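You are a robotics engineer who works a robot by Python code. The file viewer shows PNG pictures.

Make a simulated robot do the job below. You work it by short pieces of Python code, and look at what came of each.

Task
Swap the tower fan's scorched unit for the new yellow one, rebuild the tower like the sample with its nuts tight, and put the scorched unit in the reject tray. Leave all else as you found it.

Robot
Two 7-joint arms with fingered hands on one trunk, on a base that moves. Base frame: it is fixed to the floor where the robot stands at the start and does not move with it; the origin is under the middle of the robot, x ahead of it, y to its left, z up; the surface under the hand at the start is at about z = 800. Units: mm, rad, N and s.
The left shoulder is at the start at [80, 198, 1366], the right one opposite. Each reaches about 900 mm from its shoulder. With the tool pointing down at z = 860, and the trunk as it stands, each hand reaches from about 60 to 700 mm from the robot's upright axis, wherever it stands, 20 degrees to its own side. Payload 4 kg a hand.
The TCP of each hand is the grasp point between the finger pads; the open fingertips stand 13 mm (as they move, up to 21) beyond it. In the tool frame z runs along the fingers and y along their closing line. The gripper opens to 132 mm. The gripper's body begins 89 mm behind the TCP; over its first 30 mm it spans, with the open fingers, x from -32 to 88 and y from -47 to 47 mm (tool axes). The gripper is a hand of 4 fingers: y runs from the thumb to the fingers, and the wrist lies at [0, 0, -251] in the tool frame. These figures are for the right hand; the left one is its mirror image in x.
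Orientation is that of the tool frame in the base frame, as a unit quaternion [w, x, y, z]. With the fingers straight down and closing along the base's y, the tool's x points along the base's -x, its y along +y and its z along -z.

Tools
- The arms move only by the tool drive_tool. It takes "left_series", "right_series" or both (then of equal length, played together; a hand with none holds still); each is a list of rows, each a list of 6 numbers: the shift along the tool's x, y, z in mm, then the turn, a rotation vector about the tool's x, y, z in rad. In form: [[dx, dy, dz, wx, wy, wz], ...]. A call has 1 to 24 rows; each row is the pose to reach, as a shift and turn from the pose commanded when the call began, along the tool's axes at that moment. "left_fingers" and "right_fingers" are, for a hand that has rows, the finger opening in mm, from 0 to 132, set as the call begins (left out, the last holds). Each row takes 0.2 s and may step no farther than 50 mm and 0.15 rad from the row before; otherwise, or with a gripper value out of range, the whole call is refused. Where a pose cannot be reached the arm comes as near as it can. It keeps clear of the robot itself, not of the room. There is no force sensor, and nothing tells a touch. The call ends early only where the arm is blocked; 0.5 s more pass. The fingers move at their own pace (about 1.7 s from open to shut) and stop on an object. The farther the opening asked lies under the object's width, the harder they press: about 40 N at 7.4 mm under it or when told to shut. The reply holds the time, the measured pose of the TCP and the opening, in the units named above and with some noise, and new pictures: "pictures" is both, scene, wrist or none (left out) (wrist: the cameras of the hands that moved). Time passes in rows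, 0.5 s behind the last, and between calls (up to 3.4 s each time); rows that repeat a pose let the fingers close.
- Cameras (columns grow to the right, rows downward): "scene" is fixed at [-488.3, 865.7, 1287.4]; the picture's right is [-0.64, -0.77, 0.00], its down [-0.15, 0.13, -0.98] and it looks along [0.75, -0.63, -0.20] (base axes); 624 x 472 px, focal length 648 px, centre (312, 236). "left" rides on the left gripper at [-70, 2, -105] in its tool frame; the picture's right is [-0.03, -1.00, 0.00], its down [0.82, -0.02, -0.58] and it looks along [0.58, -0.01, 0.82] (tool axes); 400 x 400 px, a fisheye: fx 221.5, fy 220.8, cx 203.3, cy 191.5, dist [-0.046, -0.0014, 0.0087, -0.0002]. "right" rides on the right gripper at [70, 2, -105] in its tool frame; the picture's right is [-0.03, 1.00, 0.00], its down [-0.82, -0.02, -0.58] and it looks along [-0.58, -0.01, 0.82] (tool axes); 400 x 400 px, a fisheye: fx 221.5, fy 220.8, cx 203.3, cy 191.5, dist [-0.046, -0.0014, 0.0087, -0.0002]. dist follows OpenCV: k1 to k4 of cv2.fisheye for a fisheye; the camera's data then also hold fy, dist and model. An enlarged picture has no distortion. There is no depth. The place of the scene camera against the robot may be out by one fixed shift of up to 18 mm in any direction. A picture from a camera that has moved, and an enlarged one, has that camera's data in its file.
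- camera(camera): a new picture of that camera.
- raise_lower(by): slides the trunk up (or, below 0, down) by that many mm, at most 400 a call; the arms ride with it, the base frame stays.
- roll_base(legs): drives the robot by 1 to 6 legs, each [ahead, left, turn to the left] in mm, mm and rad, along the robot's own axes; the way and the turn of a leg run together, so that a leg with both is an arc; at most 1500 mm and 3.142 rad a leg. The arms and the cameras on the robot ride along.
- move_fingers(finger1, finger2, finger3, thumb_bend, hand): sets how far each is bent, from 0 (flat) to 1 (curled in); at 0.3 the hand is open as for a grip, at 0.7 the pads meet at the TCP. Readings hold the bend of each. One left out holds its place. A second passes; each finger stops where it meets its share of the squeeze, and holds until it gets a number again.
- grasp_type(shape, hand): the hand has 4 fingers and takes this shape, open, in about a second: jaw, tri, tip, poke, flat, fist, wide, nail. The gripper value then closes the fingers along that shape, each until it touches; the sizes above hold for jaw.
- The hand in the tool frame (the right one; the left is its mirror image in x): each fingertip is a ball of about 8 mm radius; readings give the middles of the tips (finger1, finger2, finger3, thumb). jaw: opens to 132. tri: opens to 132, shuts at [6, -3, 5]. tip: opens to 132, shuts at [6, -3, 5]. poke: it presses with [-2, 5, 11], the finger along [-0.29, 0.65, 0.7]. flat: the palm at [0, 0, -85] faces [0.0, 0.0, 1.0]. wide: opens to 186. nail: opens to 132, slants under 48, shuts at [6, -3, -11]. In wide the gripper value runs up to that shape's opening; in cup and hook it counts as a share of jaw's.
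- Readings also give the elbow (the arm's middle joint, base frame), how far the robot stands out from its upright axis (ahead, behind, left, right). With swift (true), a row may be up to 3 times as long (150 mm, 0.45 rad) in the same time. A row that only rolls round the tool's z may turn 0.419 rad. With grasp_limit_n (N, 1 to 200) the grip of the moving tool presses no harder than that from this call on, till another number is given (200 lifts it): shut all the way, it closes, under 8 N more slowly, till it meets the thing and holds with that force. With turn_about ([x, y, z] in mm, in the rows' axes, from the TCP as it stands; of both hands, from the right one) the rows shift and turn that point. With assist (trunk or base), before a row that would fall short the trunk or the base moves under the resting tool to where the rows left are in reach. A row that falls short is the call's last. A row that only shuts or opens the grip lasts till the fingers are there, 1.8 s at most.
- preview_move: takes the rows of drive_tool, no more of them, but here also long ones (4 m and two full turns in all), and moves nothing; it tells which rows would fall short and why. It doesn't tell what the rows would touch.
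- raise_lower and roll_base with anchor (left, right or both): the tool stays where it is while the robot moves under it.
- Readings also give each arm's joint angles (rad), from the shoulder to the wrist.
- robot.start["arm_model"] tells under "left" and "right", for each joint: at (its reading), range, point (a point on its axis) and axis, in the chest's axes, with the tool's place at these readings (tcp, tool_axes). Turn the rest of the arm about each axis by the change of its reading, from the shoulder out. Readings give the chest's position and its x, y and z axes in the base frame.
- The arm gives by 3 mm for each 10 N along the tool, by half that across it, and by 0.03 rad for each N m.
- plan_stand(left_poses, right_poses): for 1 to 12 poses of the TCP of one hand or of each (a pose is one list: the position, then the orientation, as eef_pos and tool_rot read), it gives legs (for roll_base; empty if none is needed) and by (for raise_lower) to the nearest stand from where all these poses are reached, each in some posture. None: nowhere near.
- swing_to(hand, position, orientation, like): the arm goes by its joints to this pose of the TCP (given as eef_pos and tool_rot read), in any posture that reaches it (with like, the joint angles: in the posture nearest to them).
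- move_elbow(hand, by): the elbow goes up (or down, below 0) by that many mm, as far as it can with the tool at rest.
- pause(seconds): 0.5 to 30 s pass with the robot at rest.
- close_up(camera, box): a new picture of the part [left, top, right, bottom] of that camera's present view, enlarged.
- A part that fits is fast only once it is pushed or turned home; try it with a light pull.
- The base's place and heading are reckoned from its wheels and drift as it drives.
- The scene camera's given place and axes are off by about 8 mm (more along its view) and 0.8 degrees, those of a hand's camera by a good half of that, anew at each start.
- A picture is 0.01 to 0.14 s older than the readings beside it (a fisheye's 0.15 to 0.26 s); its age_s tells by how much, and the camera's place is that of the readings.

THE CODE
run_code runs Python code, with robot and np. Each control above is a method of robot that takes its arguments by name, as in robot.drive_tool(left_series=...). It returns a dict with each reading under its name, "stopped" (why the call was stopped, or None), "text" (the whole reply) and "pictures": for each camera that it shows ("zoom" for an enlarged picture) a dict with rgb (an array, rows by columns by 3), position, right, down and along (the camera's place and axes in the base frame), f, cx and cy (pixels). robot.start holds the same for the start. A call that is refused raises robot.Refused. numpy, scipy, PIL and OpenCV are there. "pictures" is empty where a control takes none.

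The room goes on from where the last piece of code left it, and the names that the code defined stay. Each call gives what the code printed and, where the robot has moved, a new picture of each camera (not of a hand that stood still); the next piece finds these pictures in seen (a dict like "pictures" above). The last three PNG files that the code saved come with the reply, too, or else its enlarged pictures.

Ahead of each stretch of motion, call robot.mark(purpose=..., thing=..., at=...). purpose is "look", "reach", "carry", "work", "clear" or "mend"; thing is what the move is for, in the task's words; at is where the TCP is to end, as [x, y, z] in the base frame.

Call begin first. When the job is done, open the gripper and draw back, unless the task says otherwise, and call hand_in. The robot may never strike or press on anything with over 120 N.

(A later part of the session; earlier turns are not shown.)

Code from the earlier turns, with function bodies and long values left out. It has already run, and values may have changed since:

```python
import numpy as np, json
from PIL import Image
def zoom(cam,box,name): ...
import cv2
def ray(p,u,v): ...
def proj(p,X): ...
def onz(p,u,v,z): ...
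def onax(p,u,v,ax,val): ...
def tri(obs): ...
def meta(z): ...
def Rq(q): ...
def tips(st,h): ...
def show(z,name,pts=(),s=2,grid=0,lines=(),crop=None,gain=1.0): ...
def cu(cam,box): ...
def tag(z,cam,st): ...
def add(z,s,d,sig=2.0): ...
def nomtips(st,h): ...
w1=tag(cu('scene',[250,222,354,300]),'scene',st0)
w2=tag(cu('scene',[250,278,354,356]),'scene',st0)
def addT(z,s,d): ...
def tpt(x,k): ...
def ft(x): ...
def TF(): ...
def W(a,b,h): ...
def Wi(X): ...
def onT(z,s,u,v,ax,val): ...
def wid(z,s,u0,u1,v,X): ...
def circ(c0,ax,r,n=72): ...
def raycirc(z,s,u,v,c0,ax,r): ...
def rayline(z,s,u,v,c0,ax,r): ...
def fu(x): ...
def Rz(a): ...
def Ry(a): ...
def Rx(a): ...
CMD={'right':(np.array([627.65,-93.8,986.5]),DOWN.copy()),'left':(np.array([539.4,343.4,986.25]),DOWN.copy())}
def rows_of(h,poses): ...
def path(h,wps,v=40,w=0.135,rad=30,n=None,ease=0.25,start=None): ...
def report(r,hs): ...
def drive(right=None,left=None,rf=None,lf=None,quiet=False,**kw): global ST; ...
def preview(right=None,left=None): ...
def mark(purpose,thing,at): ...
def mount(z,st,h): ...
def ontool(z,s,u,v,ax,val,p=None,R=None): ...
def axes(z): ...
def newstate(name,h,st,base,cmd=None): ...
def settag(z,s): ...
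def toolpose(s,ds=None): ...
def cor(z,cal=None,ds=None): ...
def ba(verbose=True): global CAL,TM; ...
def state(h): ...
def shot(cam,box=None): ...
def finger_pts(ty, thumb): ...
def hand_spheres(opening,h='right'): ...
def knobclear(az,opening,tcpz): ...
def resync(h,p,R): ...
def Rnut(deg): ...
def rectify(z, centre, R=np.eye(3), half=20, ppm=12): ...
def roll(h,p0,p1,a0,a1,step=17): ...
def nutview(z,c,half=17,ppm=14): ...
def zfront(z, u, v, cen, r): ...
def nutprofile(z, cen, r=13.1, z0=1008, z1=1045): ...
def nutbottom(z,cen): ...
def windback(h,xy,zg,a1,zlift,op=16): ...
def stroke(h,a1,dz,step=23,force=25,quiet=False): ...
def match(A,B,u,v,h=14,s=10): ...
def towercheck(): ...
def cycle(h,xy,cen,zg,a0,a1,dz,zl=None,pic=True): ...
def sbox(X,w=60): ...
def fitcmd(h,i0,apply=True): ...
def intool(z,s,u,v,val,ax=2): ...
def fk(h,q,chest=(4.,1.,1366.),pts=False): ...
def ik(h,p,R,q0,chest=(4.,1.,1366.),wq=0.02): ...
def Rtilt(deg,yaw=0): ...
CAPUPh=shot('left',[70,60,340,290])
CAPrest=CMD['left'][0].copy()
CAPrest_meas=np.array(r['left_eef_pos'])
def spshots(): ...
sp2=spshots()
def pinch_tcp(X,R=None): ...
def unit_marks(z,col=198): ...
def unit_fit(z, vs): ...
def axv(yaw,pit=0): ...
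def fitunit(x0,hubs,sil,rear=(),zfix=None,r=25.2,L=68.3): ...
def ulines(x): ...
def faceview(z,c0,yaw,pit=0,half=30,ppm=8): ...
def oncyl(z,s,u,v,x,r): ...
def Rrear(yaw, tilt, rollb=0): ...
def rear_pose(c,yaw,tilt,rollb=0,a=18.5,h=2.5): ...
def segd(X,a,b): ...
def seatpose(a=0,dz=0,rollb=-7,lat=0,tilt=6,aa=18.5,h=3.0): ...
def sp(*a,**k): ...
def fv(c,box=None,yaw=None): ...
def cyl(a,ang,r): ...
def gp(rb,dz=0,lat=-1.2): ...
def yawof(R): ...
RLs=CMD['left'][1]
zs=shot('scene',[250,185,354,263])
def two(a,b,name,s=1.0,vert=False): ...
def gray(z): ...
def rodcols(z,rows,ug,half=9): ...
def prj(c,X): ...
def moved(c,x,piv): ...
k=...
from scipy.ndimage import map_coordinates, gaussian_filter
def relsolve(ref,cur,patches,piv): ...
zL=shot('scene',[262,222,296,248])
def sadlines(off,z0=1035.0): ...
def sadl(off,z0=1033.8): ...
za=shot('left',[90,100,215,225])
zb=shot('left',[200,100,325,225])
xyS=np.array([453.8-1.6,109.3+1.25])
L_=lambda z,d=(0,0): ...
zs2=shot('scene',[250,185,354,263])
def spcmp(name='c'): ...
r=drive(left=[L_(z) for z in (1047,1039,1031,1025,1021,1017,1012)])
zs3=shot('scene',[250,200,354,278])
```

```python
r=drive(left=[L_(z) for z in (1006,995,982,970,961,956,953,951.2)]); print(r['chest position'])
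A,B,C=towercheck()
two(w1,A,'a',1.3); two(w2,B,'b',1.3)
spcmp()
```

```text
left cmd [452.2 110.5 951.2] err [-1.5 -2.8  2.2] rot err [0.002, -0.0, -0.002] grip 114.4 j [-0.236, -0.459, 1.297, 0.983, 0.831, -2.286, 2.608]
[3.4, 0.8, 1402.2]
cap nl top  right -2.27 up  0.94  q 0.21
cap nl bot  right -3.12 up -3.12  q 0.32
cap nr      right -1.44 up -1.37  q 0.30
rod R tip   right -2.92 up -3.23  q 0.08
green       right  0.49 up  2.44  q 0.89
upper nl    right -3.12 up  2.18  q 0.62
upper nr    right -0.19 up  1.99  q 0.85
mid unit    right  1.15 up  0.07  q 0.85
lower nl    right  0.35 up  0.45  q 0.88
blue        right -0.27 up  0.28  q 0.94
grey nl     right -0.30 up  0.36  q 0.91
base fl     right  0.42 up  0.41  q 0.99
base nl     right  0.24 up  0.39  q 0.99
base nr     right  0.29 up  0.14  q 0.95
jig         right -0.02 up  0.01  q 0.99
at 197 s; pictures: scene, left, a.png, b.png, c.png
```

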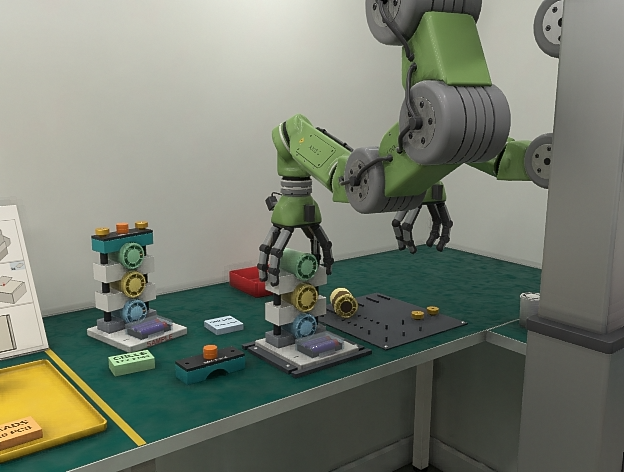

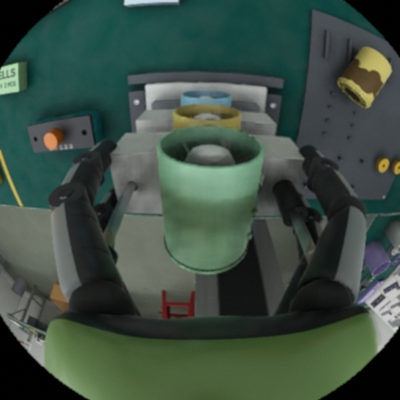

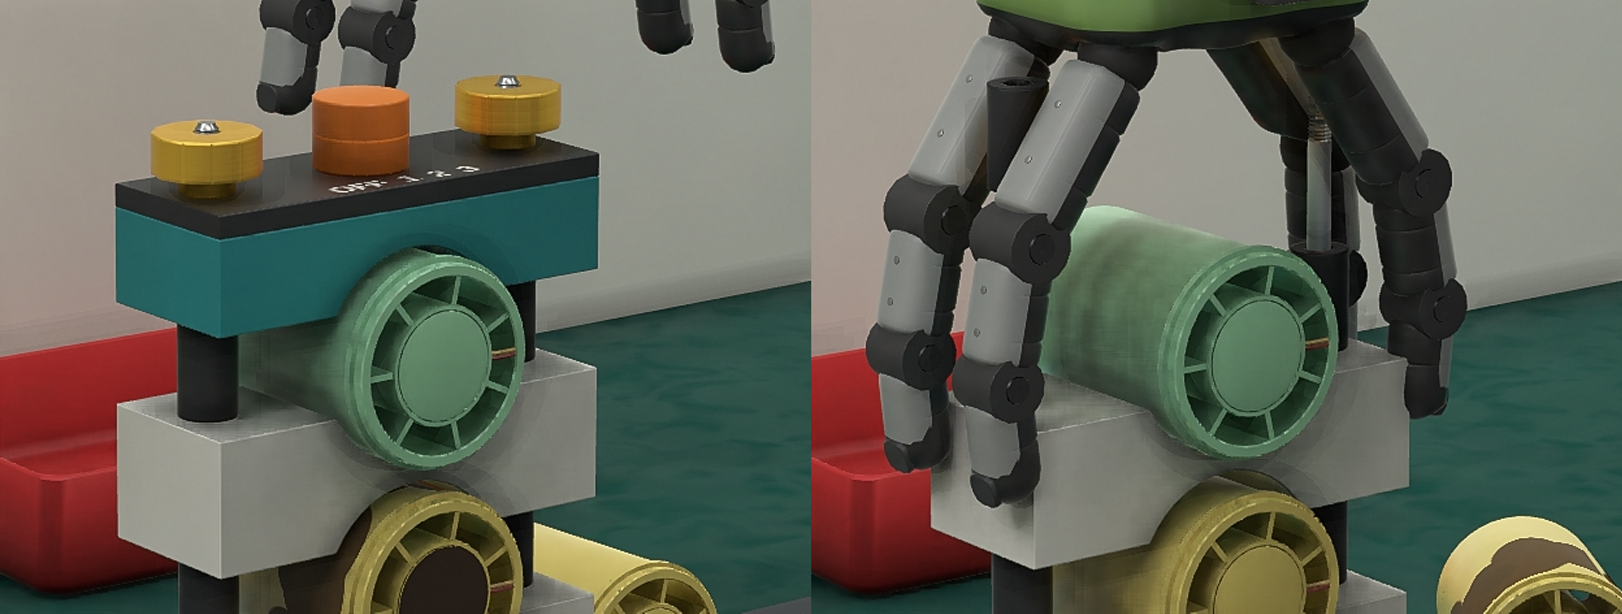

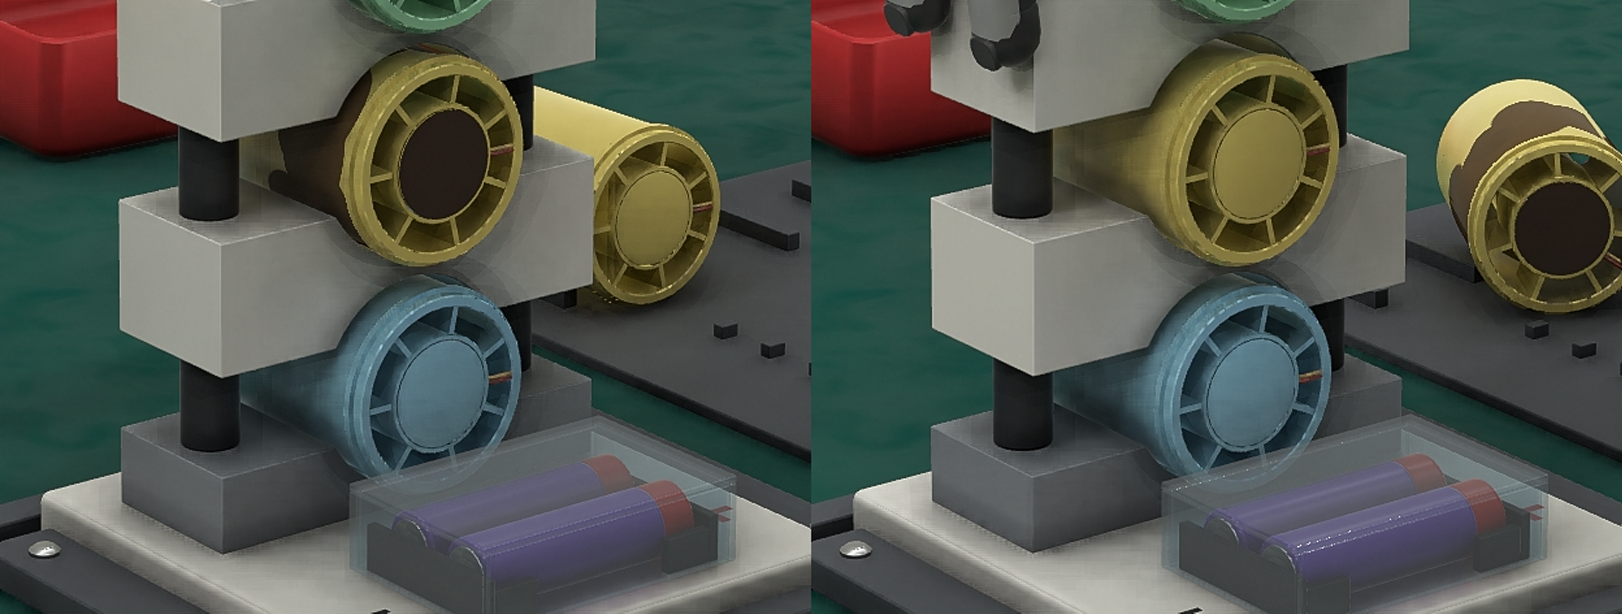

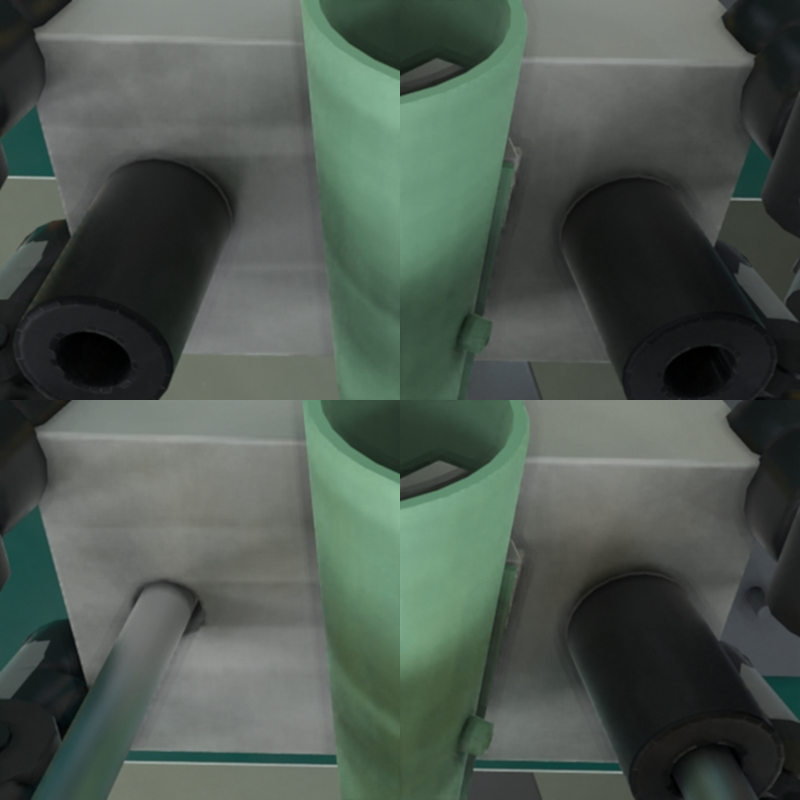

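```python
za=shot('scene',sbox(W(0,46.1,1020),36)); 
Ls=[[W(0,46.1,1027),W(0,46.1,990)],[W(7.3*np.cos(t),46.1+7.3*np.sin(t),1036.3) for t in np.linspace(0,2*np.pi,40)],[W(7.3*np.cos(t),46.1+7.3*np.sin(t),1010.7) for t in np.linspace(0,2*np.pi,40)]]
show(cor(za),'a',s=1.8,lines=Ls,gain=1.5)
show(cor(za),'b',s=1.8,gain=1.8)
zb=shot('left',[40,170,170,300]); show(cor(zb),'c',s=2.2,lines=Ls,gain=1.6)
```

```text
at 197 s; pictures: a.png, b.png, c.png
```

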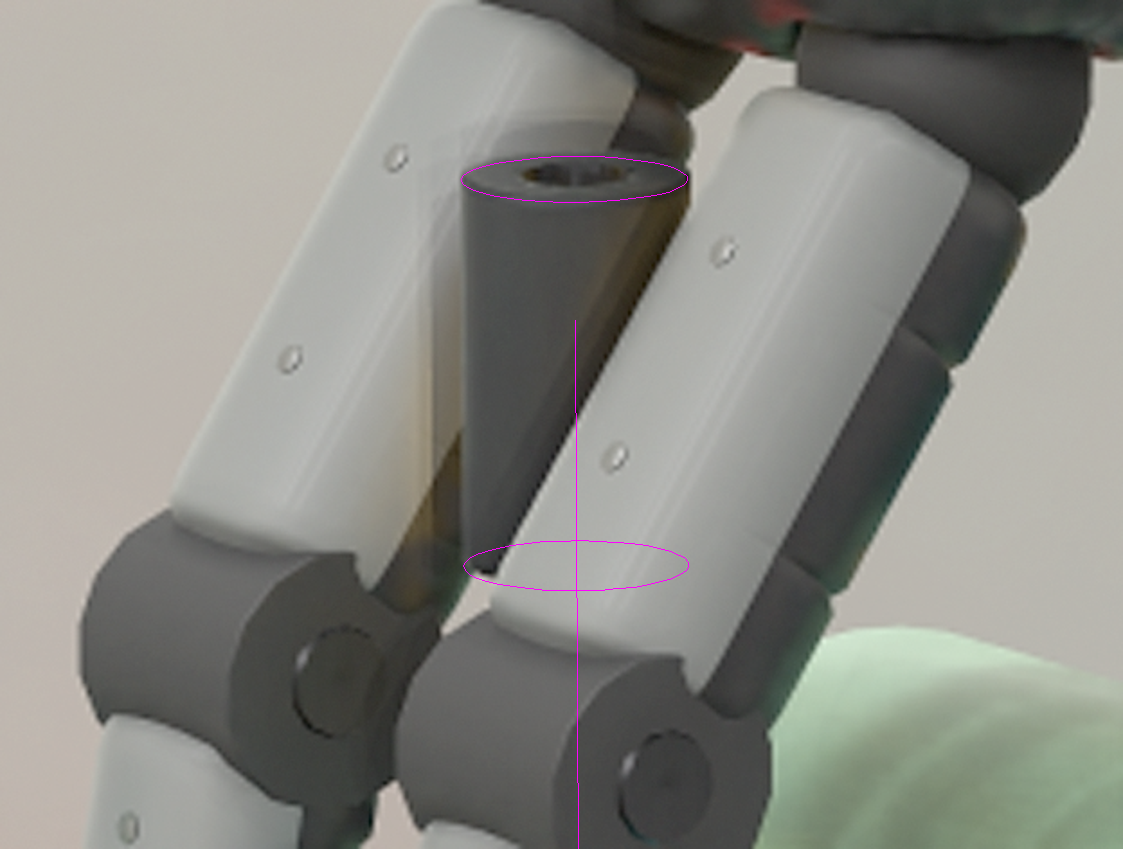

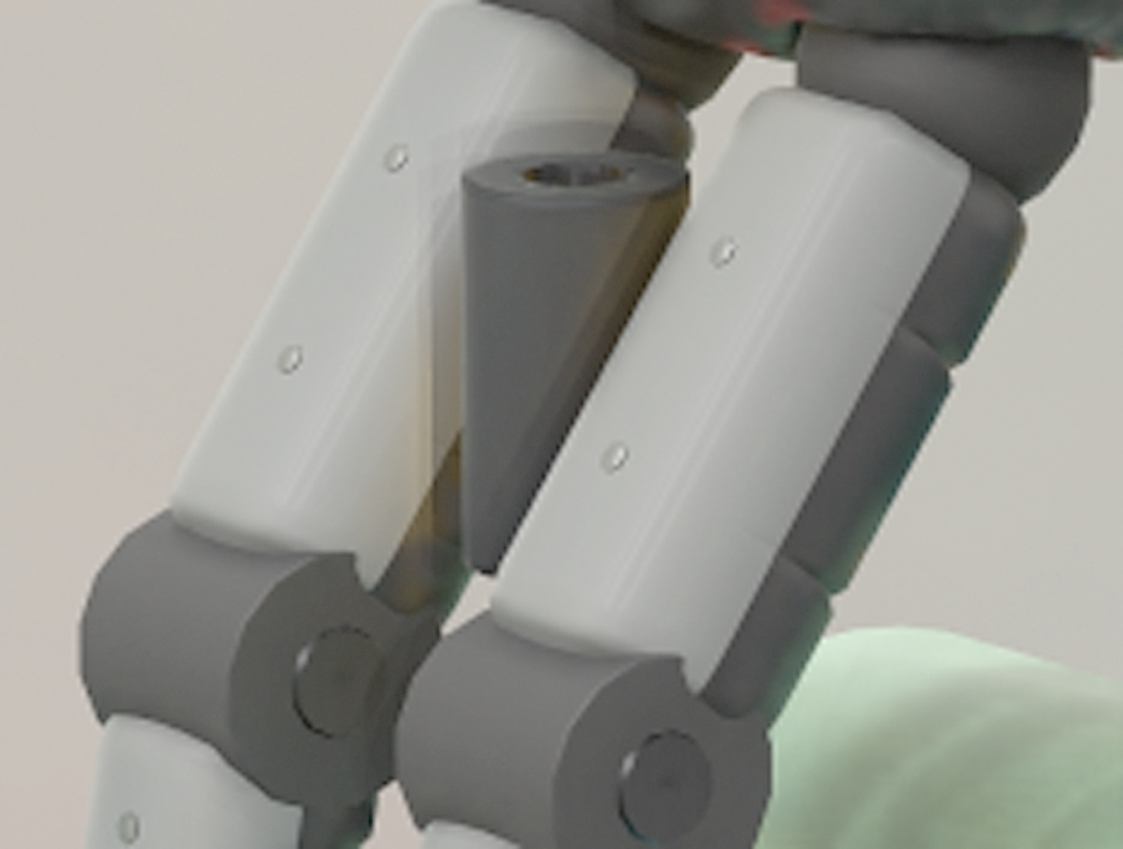

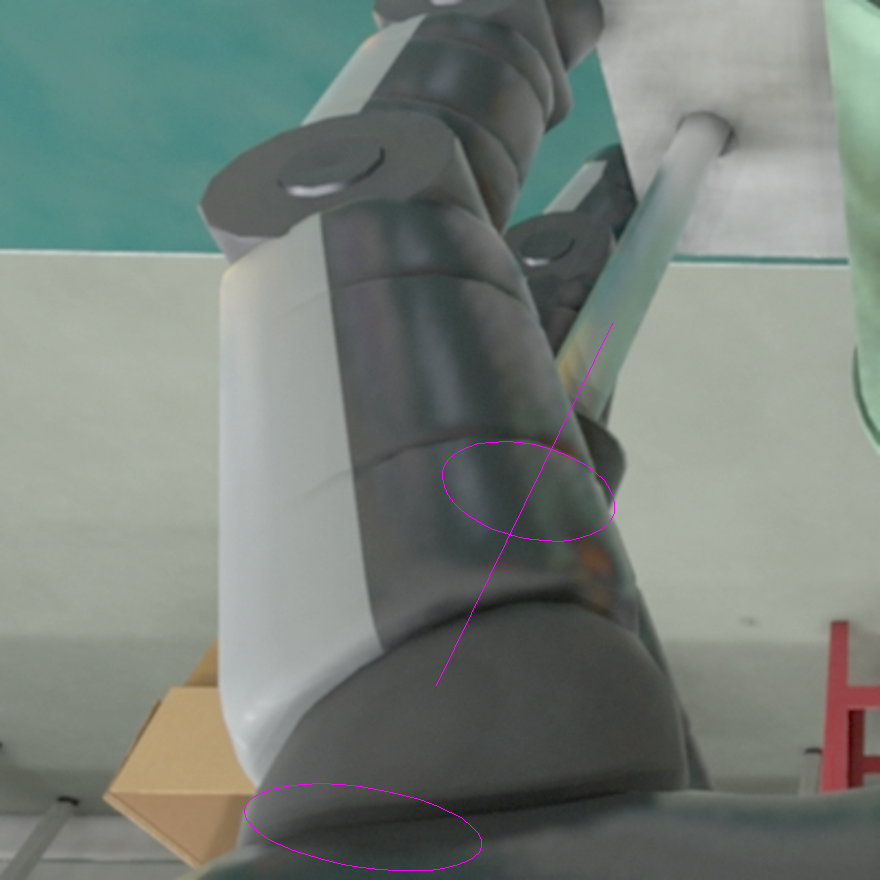

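```python
r=drive(left=[L_(950.4,(0.6,-0.1)),L_(949.6,(1.2,-0.2))]); print(r['chest position'])
A,B,C=towercheck()
za=shot('scene',sbox(W(0,46.1,1000),60)); show(cor(za),'a',s=1.6,lines=Ls,gain=1.5)
spcmp()
```

```text
left cmd [453.4 110.3 949.6] err [-2.7 -0.8  2.9] rot err [0.002, -0.0, -0.002] grip 114.4 j [-0.236, -0.454, 1.288, 0.977, 0.826, -2.281, 2.602]
[1.0, 0.2, 1402.5]
cap nl top  right -1.70 up -0.93  q 0.23
cap nl bot  right -3.12 up -3.12  q 0.19
cap nr      right -1.60 up -2.95  q 0.35
rod R tip   right  3.23 up -3.23  q 0.14
green       right  0.25 up  0.85  q 0.91
upper nl    right -3.12 up  0.21  q 0.54
upper nr    right -0.60 up -0.39  q 0.80
mid unit    right  0.89 up  0.05  q 0.84
lower nl    right  0.02 up  0.41  q 0.91
blue        right -0.28 up  0.29  q 0.94
grey nl     right -0.24 up  0.35  q 0.93
base fl     right  0.45 up  0.41  q 0.98
base nl     right  0.19 up  0.39  q 0.99
base nr     right  0.31 up  0.14  q 0.95
jig         right -0.02 up  0.00  q 0.99
at 197 s; pictures: scene, a.png, c.png
```

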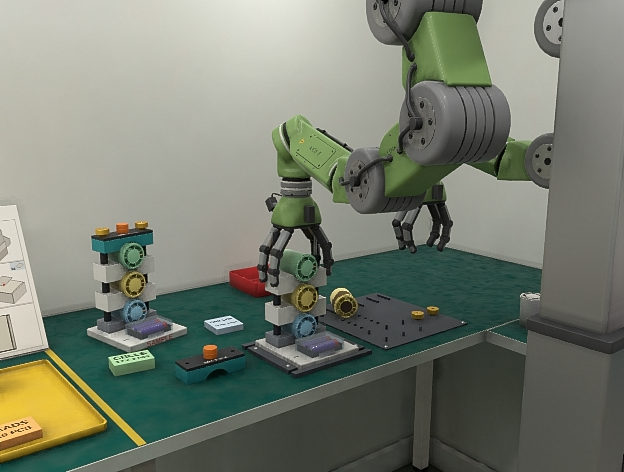

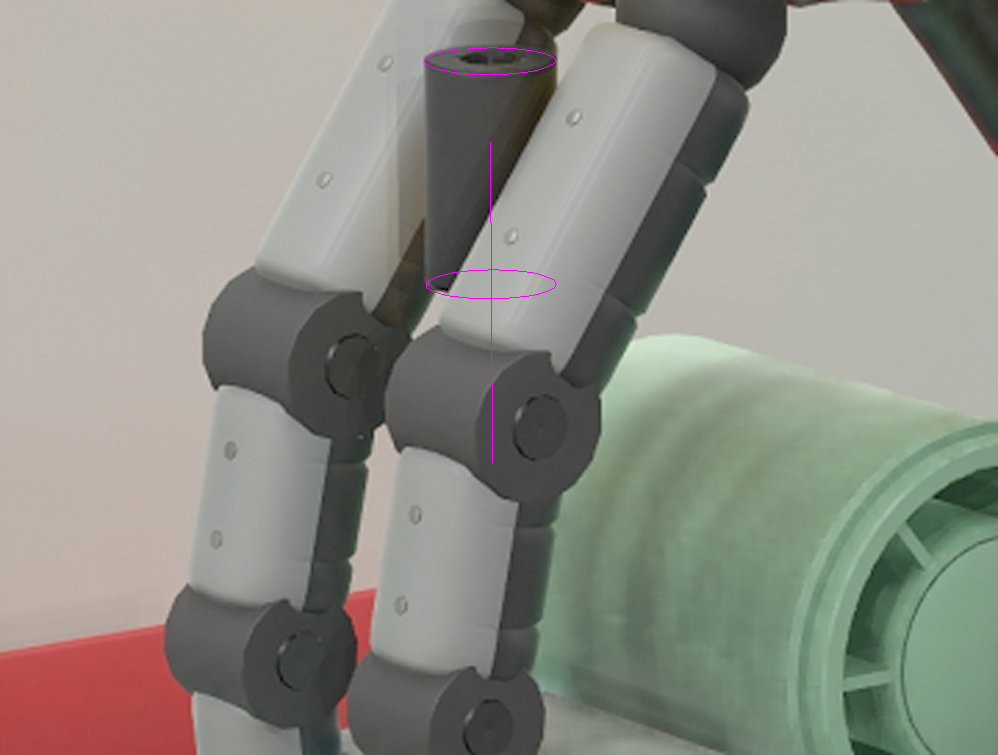

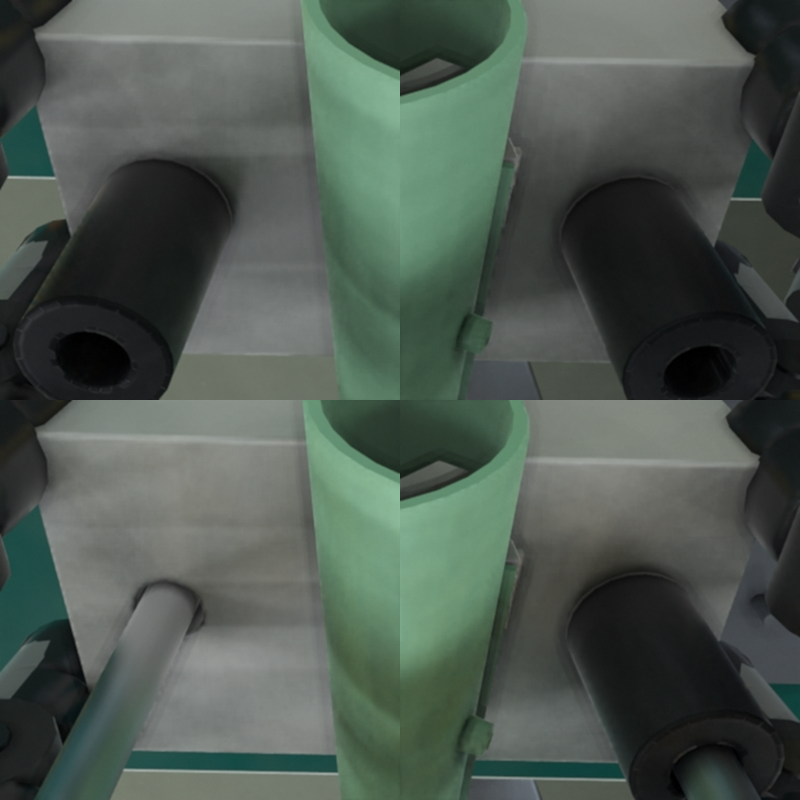

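```python
def edges_u(z,v0,v1,u0,u1):
    g=gray(z)[v0:v1].mean(0); d=np.gradient(gaussian_filter(g,1.0)); i=u0+np.argmax(np.abs(d[u0:u1])); 
    l,c,r_=np.abs(d[i-1:i+2]); return i+0.5+0.5*(l-r_)/(l-2*c+r_)
def lat_off(z,u,v,X):
    o,d=ray(cor(z),u,v); n=np.cross(d,[0,0,1]); n/=np.linalg.norm(n); return -(np.array(X)-o)@n
Xr=W(0,46.1,1005)
for nm,v0,v1 in (('thread',300,390),('shank',425,465)):
    a=edges_u(zL,v0,v1,240,262); b=edges_u(zL,v0,v1,290,310); vm=(v0+v1)/2
    oa,ob=lat_off(zL,a,vm,Xr),lat_off(zL,b,vm,Xr); print(nm,'centre',round((oa+ob)/2,2),'dia',round(ob-oa,2))
za=shot('scene',sbox(W(0,46.1,1020),36))
for v0,v1 in ((104,112),(130,150),(200,220),(285,305)):
    a=edges_u(za,v0,v1,250,266); print('spacer left edge',v0,round(lat_off(za,a,(v0+v1)/2,Xr),2))
b=edges_u(za,98,106,376,390); print('right edge',round(lat_off(za,b,102,Xr),2))
show(za,'a',s=1.8,gain=1.6)
zb=shot('left',[100,180,170,250]); show(cor(zb),'c',s=2.2,gain=1.8,lines=Ls)
```

```text
thread centre 0.32 dia 5.44
shank centre 0.36 dia 5.85
spacer left edge 104 -7.26
spacer left edge 130 -7.19
spacer left edge 200 -7.01
spacer left edge 285 -7.41
right edge 7.55
at 197 s; pictures: a.png, c.png
```

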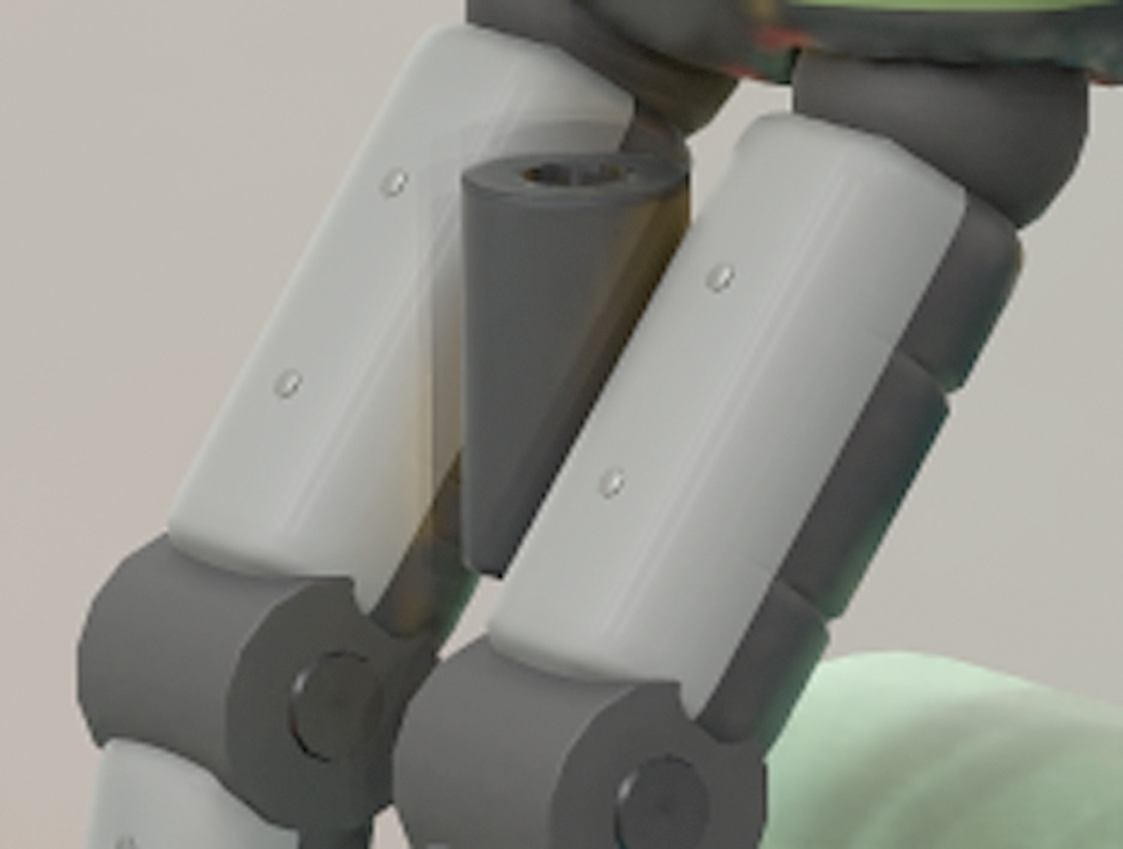

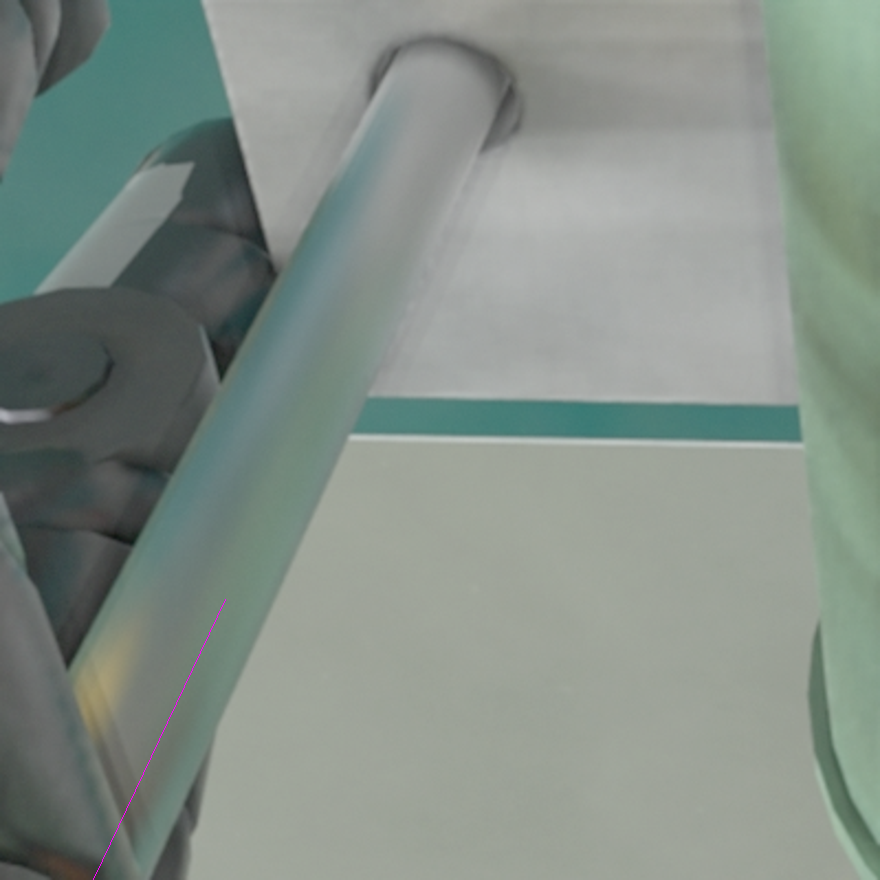

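```python
mark('mend','left upper spacer',L_(949.6,(4.4,-1.5))[0])
r=drive(left=[L_(949.6,(1.2,-0.2))]*2+[L_(949.3,(2.2,-0.5)),L_(949.0,(3.0,-0.9)),L_(948.7,(3.7,-1.2)),L_(948.4,(4.4,-1.5))],lf=132); print(r['left_fingertips'])
za=shot('scene',sbox(W(0,46.1,1000),60)); show(cor(za),'a',s=1.6,lines=Ls,gain=1.5)
spcmp()
A,B,C=towercheck()
```

```text
left cmd [456.6 109.  948.4] err [-1.5  0.5  2. ] rot err [0.002, 0.002, -0.002] grip 131.6 j [-0.234, -0.435, 1.276, 0.967, 0.82, -2.272, 2.594]
[[-17.4, 73.6, 5.2], [18.0, 73.5, 5.1], [18.1, -74.2, 5.4], [-18.7, -75.4, 5.5]]
cap nl top  right -3.12 up -2.36  q 0.20
cap nl bot  right -0.97 up  3.12  q 0.37
cap nr      right -2.83 up  2.18  q 0.28
rod R tip   right  0.02 up  0.08  q 0.10
green       right  0.17 up  0.65  q 0.89
upper nl    right  3.12 up  3.12  q 0.45
upper nr    right  0.21 up  0.61  q 0.86
mid unit    right  0.90 up  0.01  q 0.86
lower nl    right  0.05 up  0.43  q 0.90
blue        right -0.27 up  0.29  q 0.94
grey nl     right -0.32 up  0.36  q 0.93
base fl     right  0.44 up  0.41  q 0.98
base nl     right  0.19 up  0.39  q 0.99
base nr     right  0.29 up  0.14  q 0.95
jig         right -0.01 up  0.00  q 1.00
at 200 s; pictures: scene, left, a.png, c.png
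```

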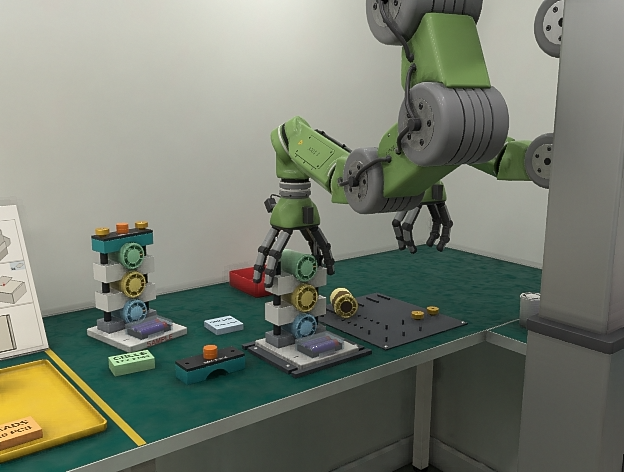

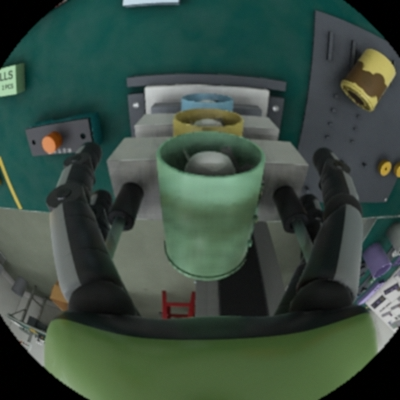

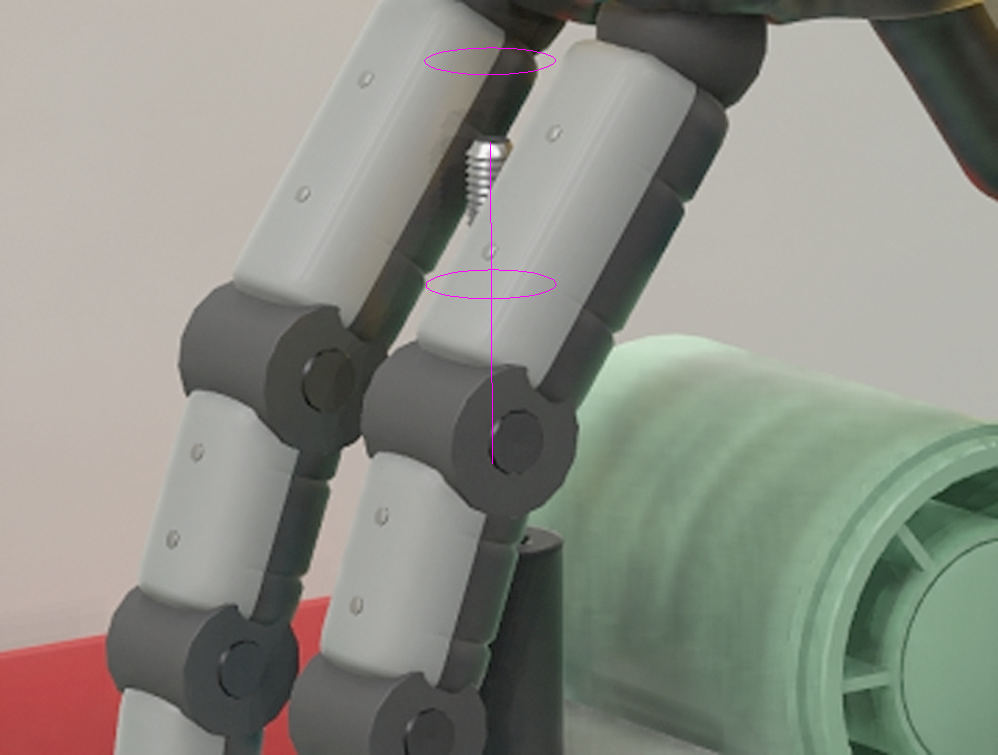

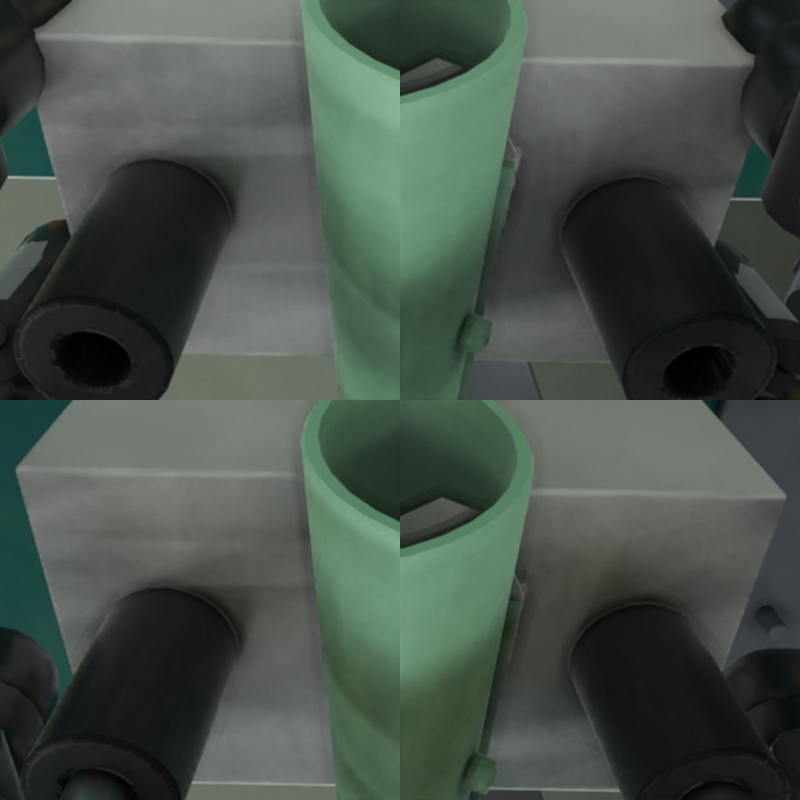

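```python
capR=np.array([450,305,817.8])
ps=path('left',[((453.5,109.8,965),RLs),((453.2,109.8,1054),RLs),((474,200,1060),RLs),((462,298,1035),RLs),((450,305,930),RLs),((450,305,832),RLs)],v=40,rad=[8,10,40,45,40],ease=0.18)
print(len(ps)); print(np.round([p for p,_ in ps])); preview(left=ps)
```

```text
13
[[ 454.  110.  968.]
 [ 453.  110. 1002.]
 [ 453.  110. 1045.]
 [ 461.  145. 1056.]
 [ 470.  188. 1058.]
 [ 470.  231. 1052.]
 [ 465.  271. 1040.]
 [ 460.  296. 1014.]
 [ 455.  302.  972.]
 [ 451.  304.  928.]
 [ 450.  305.  885.]
 [ 450.  305.  852.]
 [ 450.  305.  832.]]
every row is in reach
left fingertips at the last pose, as now bent (base frame): [[469.0, 378.0, 829.0], [433.0, 378.0, 829.0], [429.0, 231.0, 829.0], [466.0, 229.0, 829.0]]
at 200 s; pictures: scene
```

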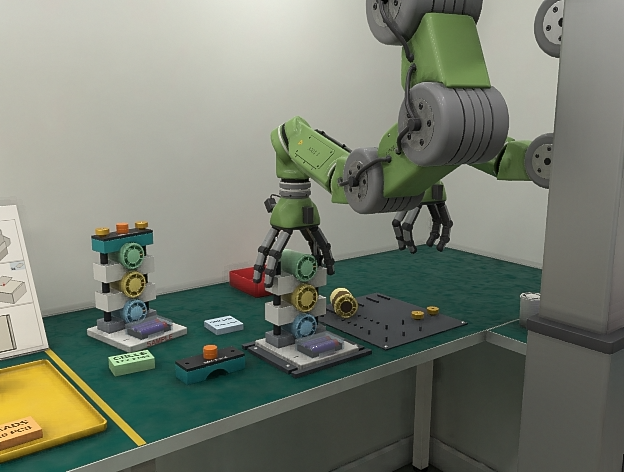

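```python
ps2=[(np.array(p,float),RLs) for p in [(454,109.7,960),(453.2,109.8,985),(453.2,109.8,1018),(453.6,111,1046),(457,128,1057),(465,165,1059),(471,208,1056),(468,250,1047),(462,286,1026),(456,301,985),(452,304,940),(450,305,896),(450,305,858),(450,305,836),(450,305,828)]]
mark('reach','cap',capR)
r=drive(left=ps2); print(r['chest position'])
zl=shot('left'); show(zl,'a',s=2)
A,B,C=towercheck(); two(w1,A,'b',1.3)
print(CAPrest,CAPrest_meas if not isinstance(CAPrest_meas,dict) else CAPrest_meas['left_eef_pos'], CAPUPh['rgb'].shape, CAPUPh['f'],CAPUPh['cx'],CAPUPh['cy'])
show(CAPUPh,'c',s=2)
```

```text
left cmd [450. 305. 828.] err [-2.1  1.2  2. ] rot err [0.0, 0.004, -0.002] grip 131.6 j [0.284, -0.278, 0.864, 1.0, 0.625, -1.932, 1.88]
[3.2, 0.3, 1394.9]
cap nl top  right -3.12 up  0.10  q 0.05
cap nl bot  right -0.95 up  3.12  q 0.54
cap nr      right -1.05 up  3.23  q 0.57
rod R tip   right -0.80 up  2.25  q 0.15
green       right  0.20 up  0.66  q 0.91
upper nl    right -2.72 up  3.12  q 0.62
upper nr    right  0.18 up  0.65  q 0.94
mid unit    right  0.94 up  0.00  q 0.89
lower nl    right  0.28 up  0.44  q 0.72
blue        right -0.26 up  0.29  q 0.95
grey nl     right -0.21 up  0.31  q 0.82
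base fl     right  0.41 up  0.46  q 0.92
base nl     right  0.19 up  0.41  q 0.99
base nr     right  0.28 up  0.14  q 0.94
jig         right  0.01 up  0.02  q 0.99
[450.  305.  817.8] [448.4 305.2 821. ] (400, 400, 3) 230.9 196.1 230.9
at 203 s; pictures: scene, left, a.png, b.png, c.png
```

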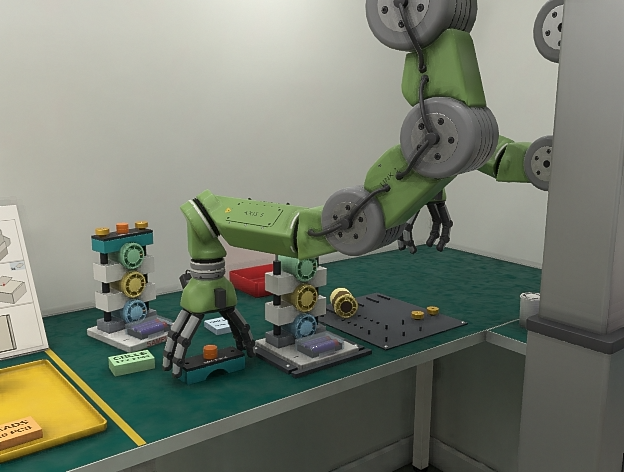

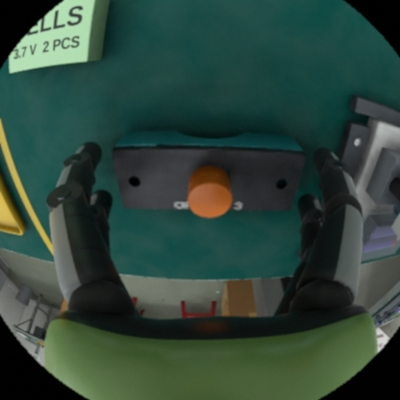

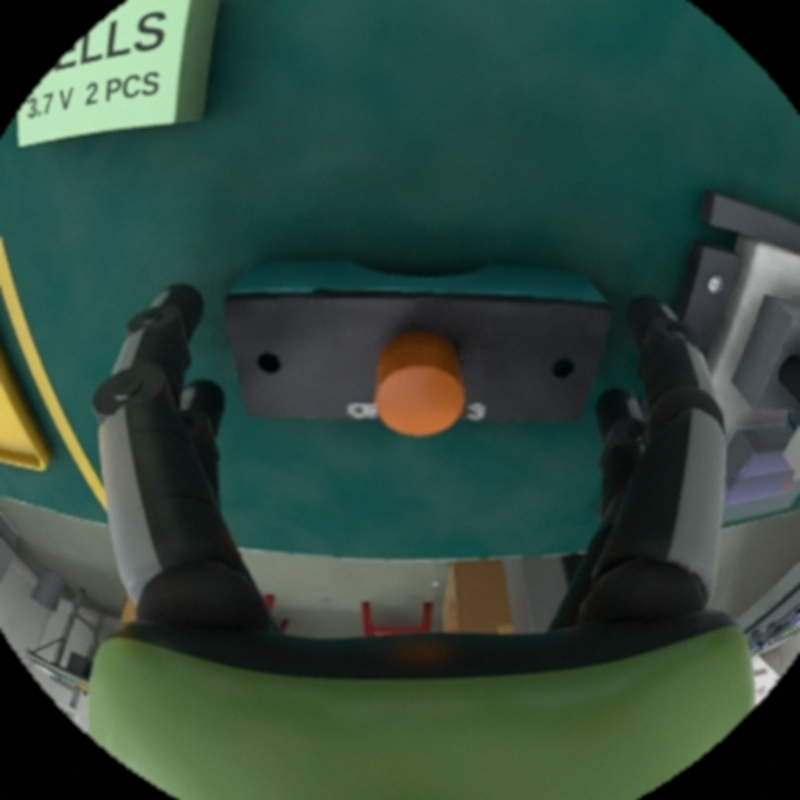

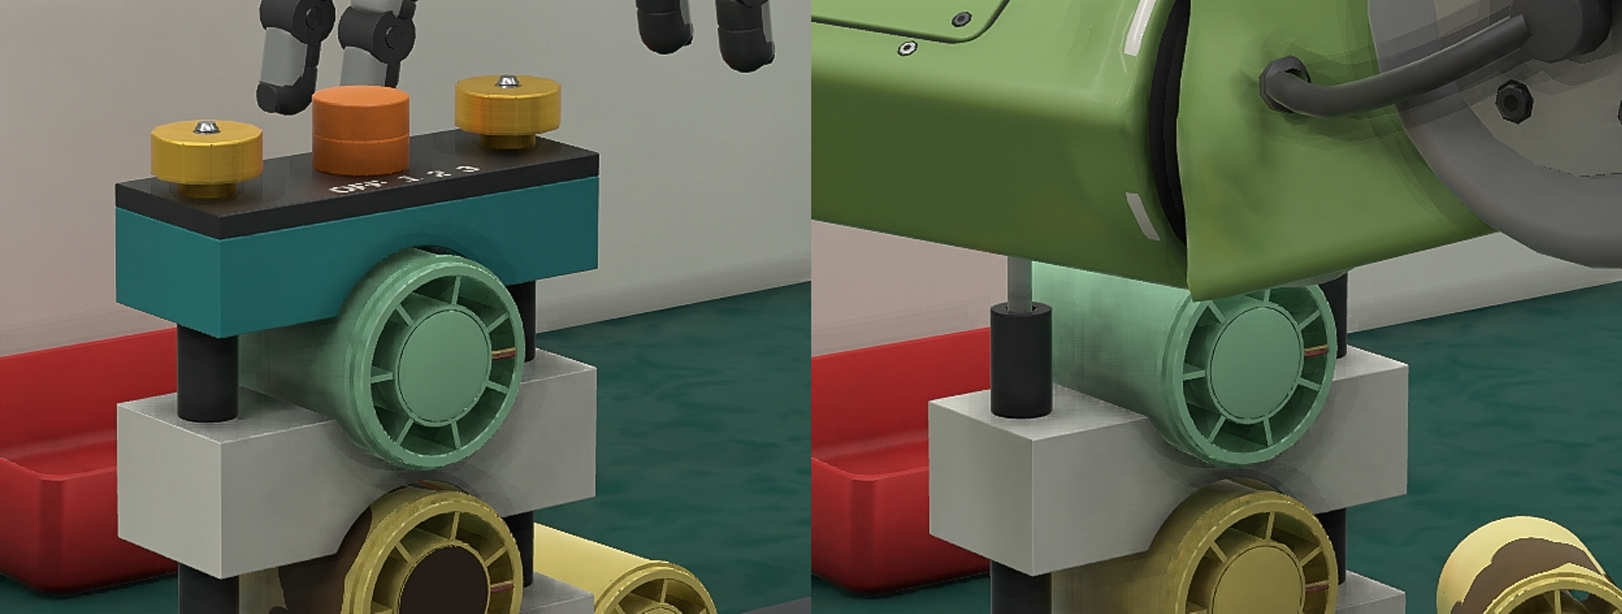

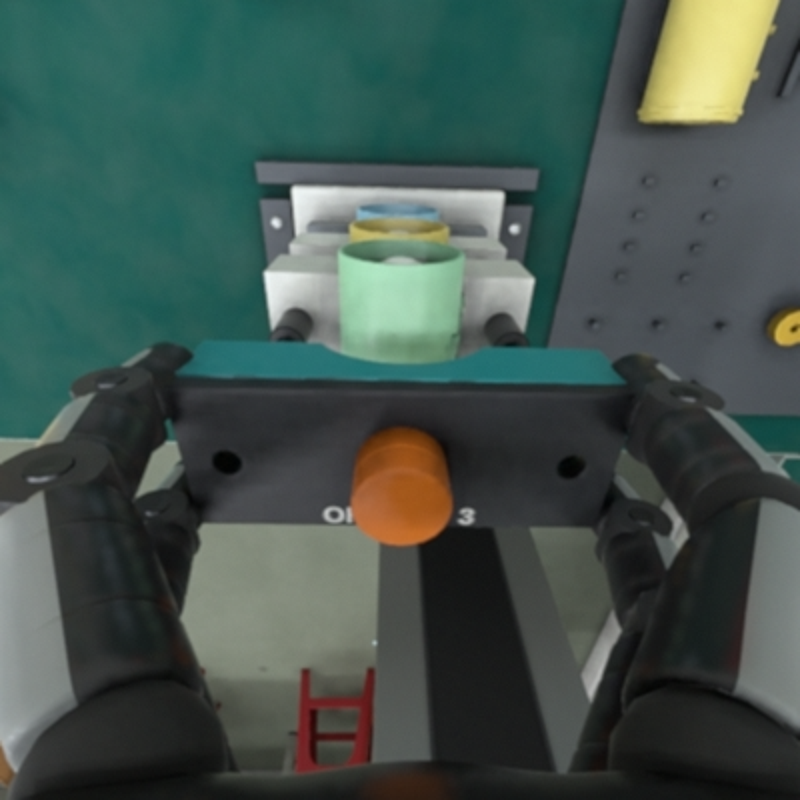

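```python
r=drive(left=[(np.array([450.2,304.7,821.]),RLs),(np.array([450.2,304.7,817.8]),RLs)],quiet=True)
r=drive(left=[CMD['left']]*2,lf=109); print(r['left_fingertips'])
for b in ([60,20,340,300],[50,10,350,310],[70,30,330,290],[50,20,350,320]):
    q=shot('left',b); print(b,q['f'],q['cx'],q['cy'],np.round(q['rel'][:,2],3) if 'rel' in q else None)
print(np.round(CAPUPh['rel'],3))
```

```text
left cmd [450.2 304.7 817.8] err [-1.5  0.   3.1] rot err [0.002, 0.002, -0.002] grip 113.5 j [0.284, -0.265, 0.838, 0.988, 0.606, -1.894, 1.861]
[[-17.0, 61.5, 6.5], [17.7, 62.5, 7.1], [17.8, -62.8, 6.8], [-18.7, -63.1, 7.6]]
[60, 20, 340, 300] 184.2 207.3 262.5 [0. 0. 1.]
[50, 10, 350, 310] 118.1 253.1 253.1 [0. 0. 1.]
[70, 30, 330, 290] 216.8 207.3 263.4 [0. 0. 1.]
[50, 20, 350, 320] 164.3 207.3 244.3 [0. 0. 1.]
[[ 1. -0.  0.]
 [-0.  1. -0.]
 [ 0. -0.  1.]]
at 206 s; pictures: scene, left, 474_zoom.png, 475_zoom.png, 476_zoom.png
```

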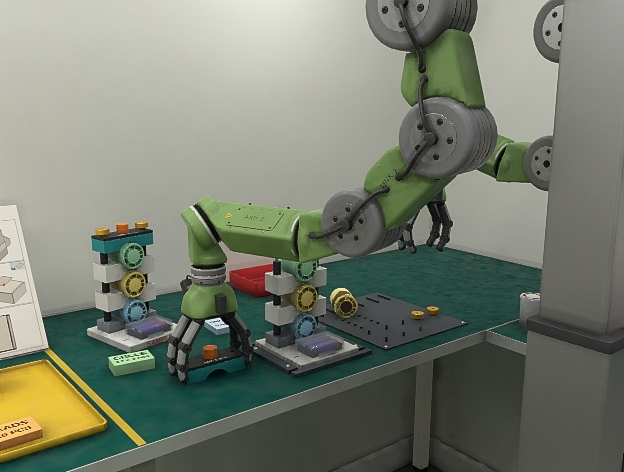

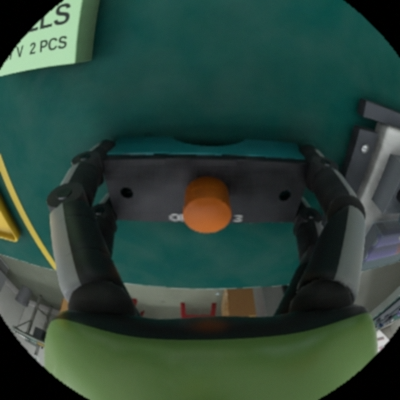

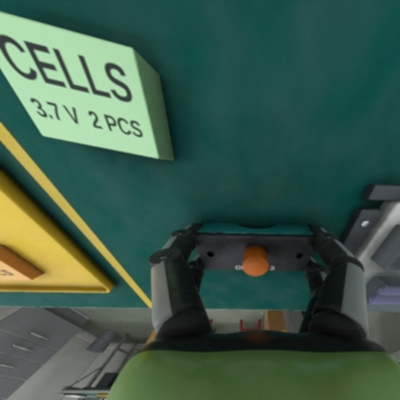

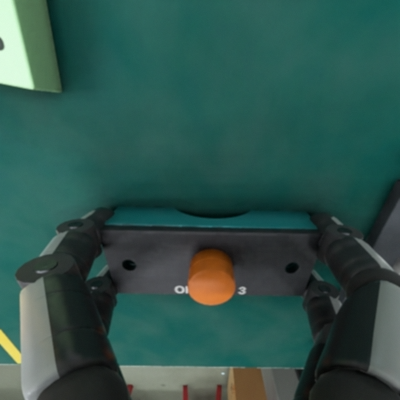

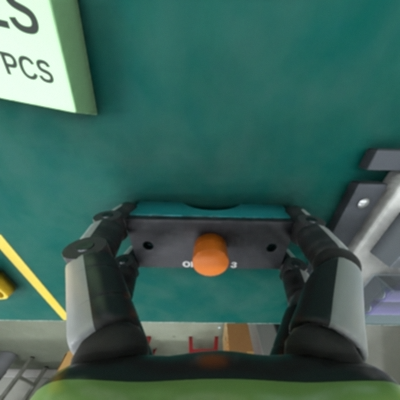

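```python
def holec(z,u,v,h):
    g=gaussian_filter(z['rgb'].astype(float)[...,[0,2]].mean(2),0.6); w=g[int(v-h):int(v+h)+1,int(u-h):int(u+h)+1]
    th=(np.percentile(w,3)+np.median(w))/2; m=np.clip((th-w)/(th-np.percentile(w,3))+0.5,0,1); V,U=np.mgrid[int(v-h):int(v+h)+1,int(u-h):int(u+h)+1]
    m[m<0.3]=0
    return (m*(U+.5)).sum()/m.sum(),(m*(V+.5)).sum()/m.sum()
def capin(z,uvs,h,zt=-9.0):
    o=[]
    for u,v in uvs:
        u,v=holec(z,u,v,h); o.append(np.array(intool(z,1,u,v,zt)))
    print(np.round(o,2).tolist(),'mid',np.round((o[0]+o[1])/2,2).tolist(),'dist',round(np.linalg.norm(o[0]-o[1]),2),'yaw',round(np.degrees(np.arctan2(o[0][0]-o[1][0],o[0][1]-o[1][1])),2)); return o
np.set_printoptions(precision=2,suppress=True)
capin(CAPUPh,[(113.5,231),(285,233)],13)
q=shot('left',[100,90,310,300]); show(q,'a',s=2); print(q['f'],q['cx'],q['cy'])
def same(z0,z1,u,v): return ((u-z0['cx'])/z0['f']*z1['f']+z1['cx'],(v-z0['cy'])/z0['f']*z1['f']+z1['cy'])
capin(q,[same(CAPUPh,q,113.5,231),same(CAPUPh,q,285,233)],18)
```

```text
[[-0.97, 46.68, -9.0], [-1.49, -45.05, -9.0]] mid [-1.23, 0.81, -9.0] dist 91.74 yaw 0.33
343.4 195.8 191.6
[[0.0, 47.31, -9.0], [-0.16, -45.8, -9.0]] mid [-0.08, 0.76, -9.0] dist 93.11 yaw 0.1
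at 206 s; pictures: a.png
```

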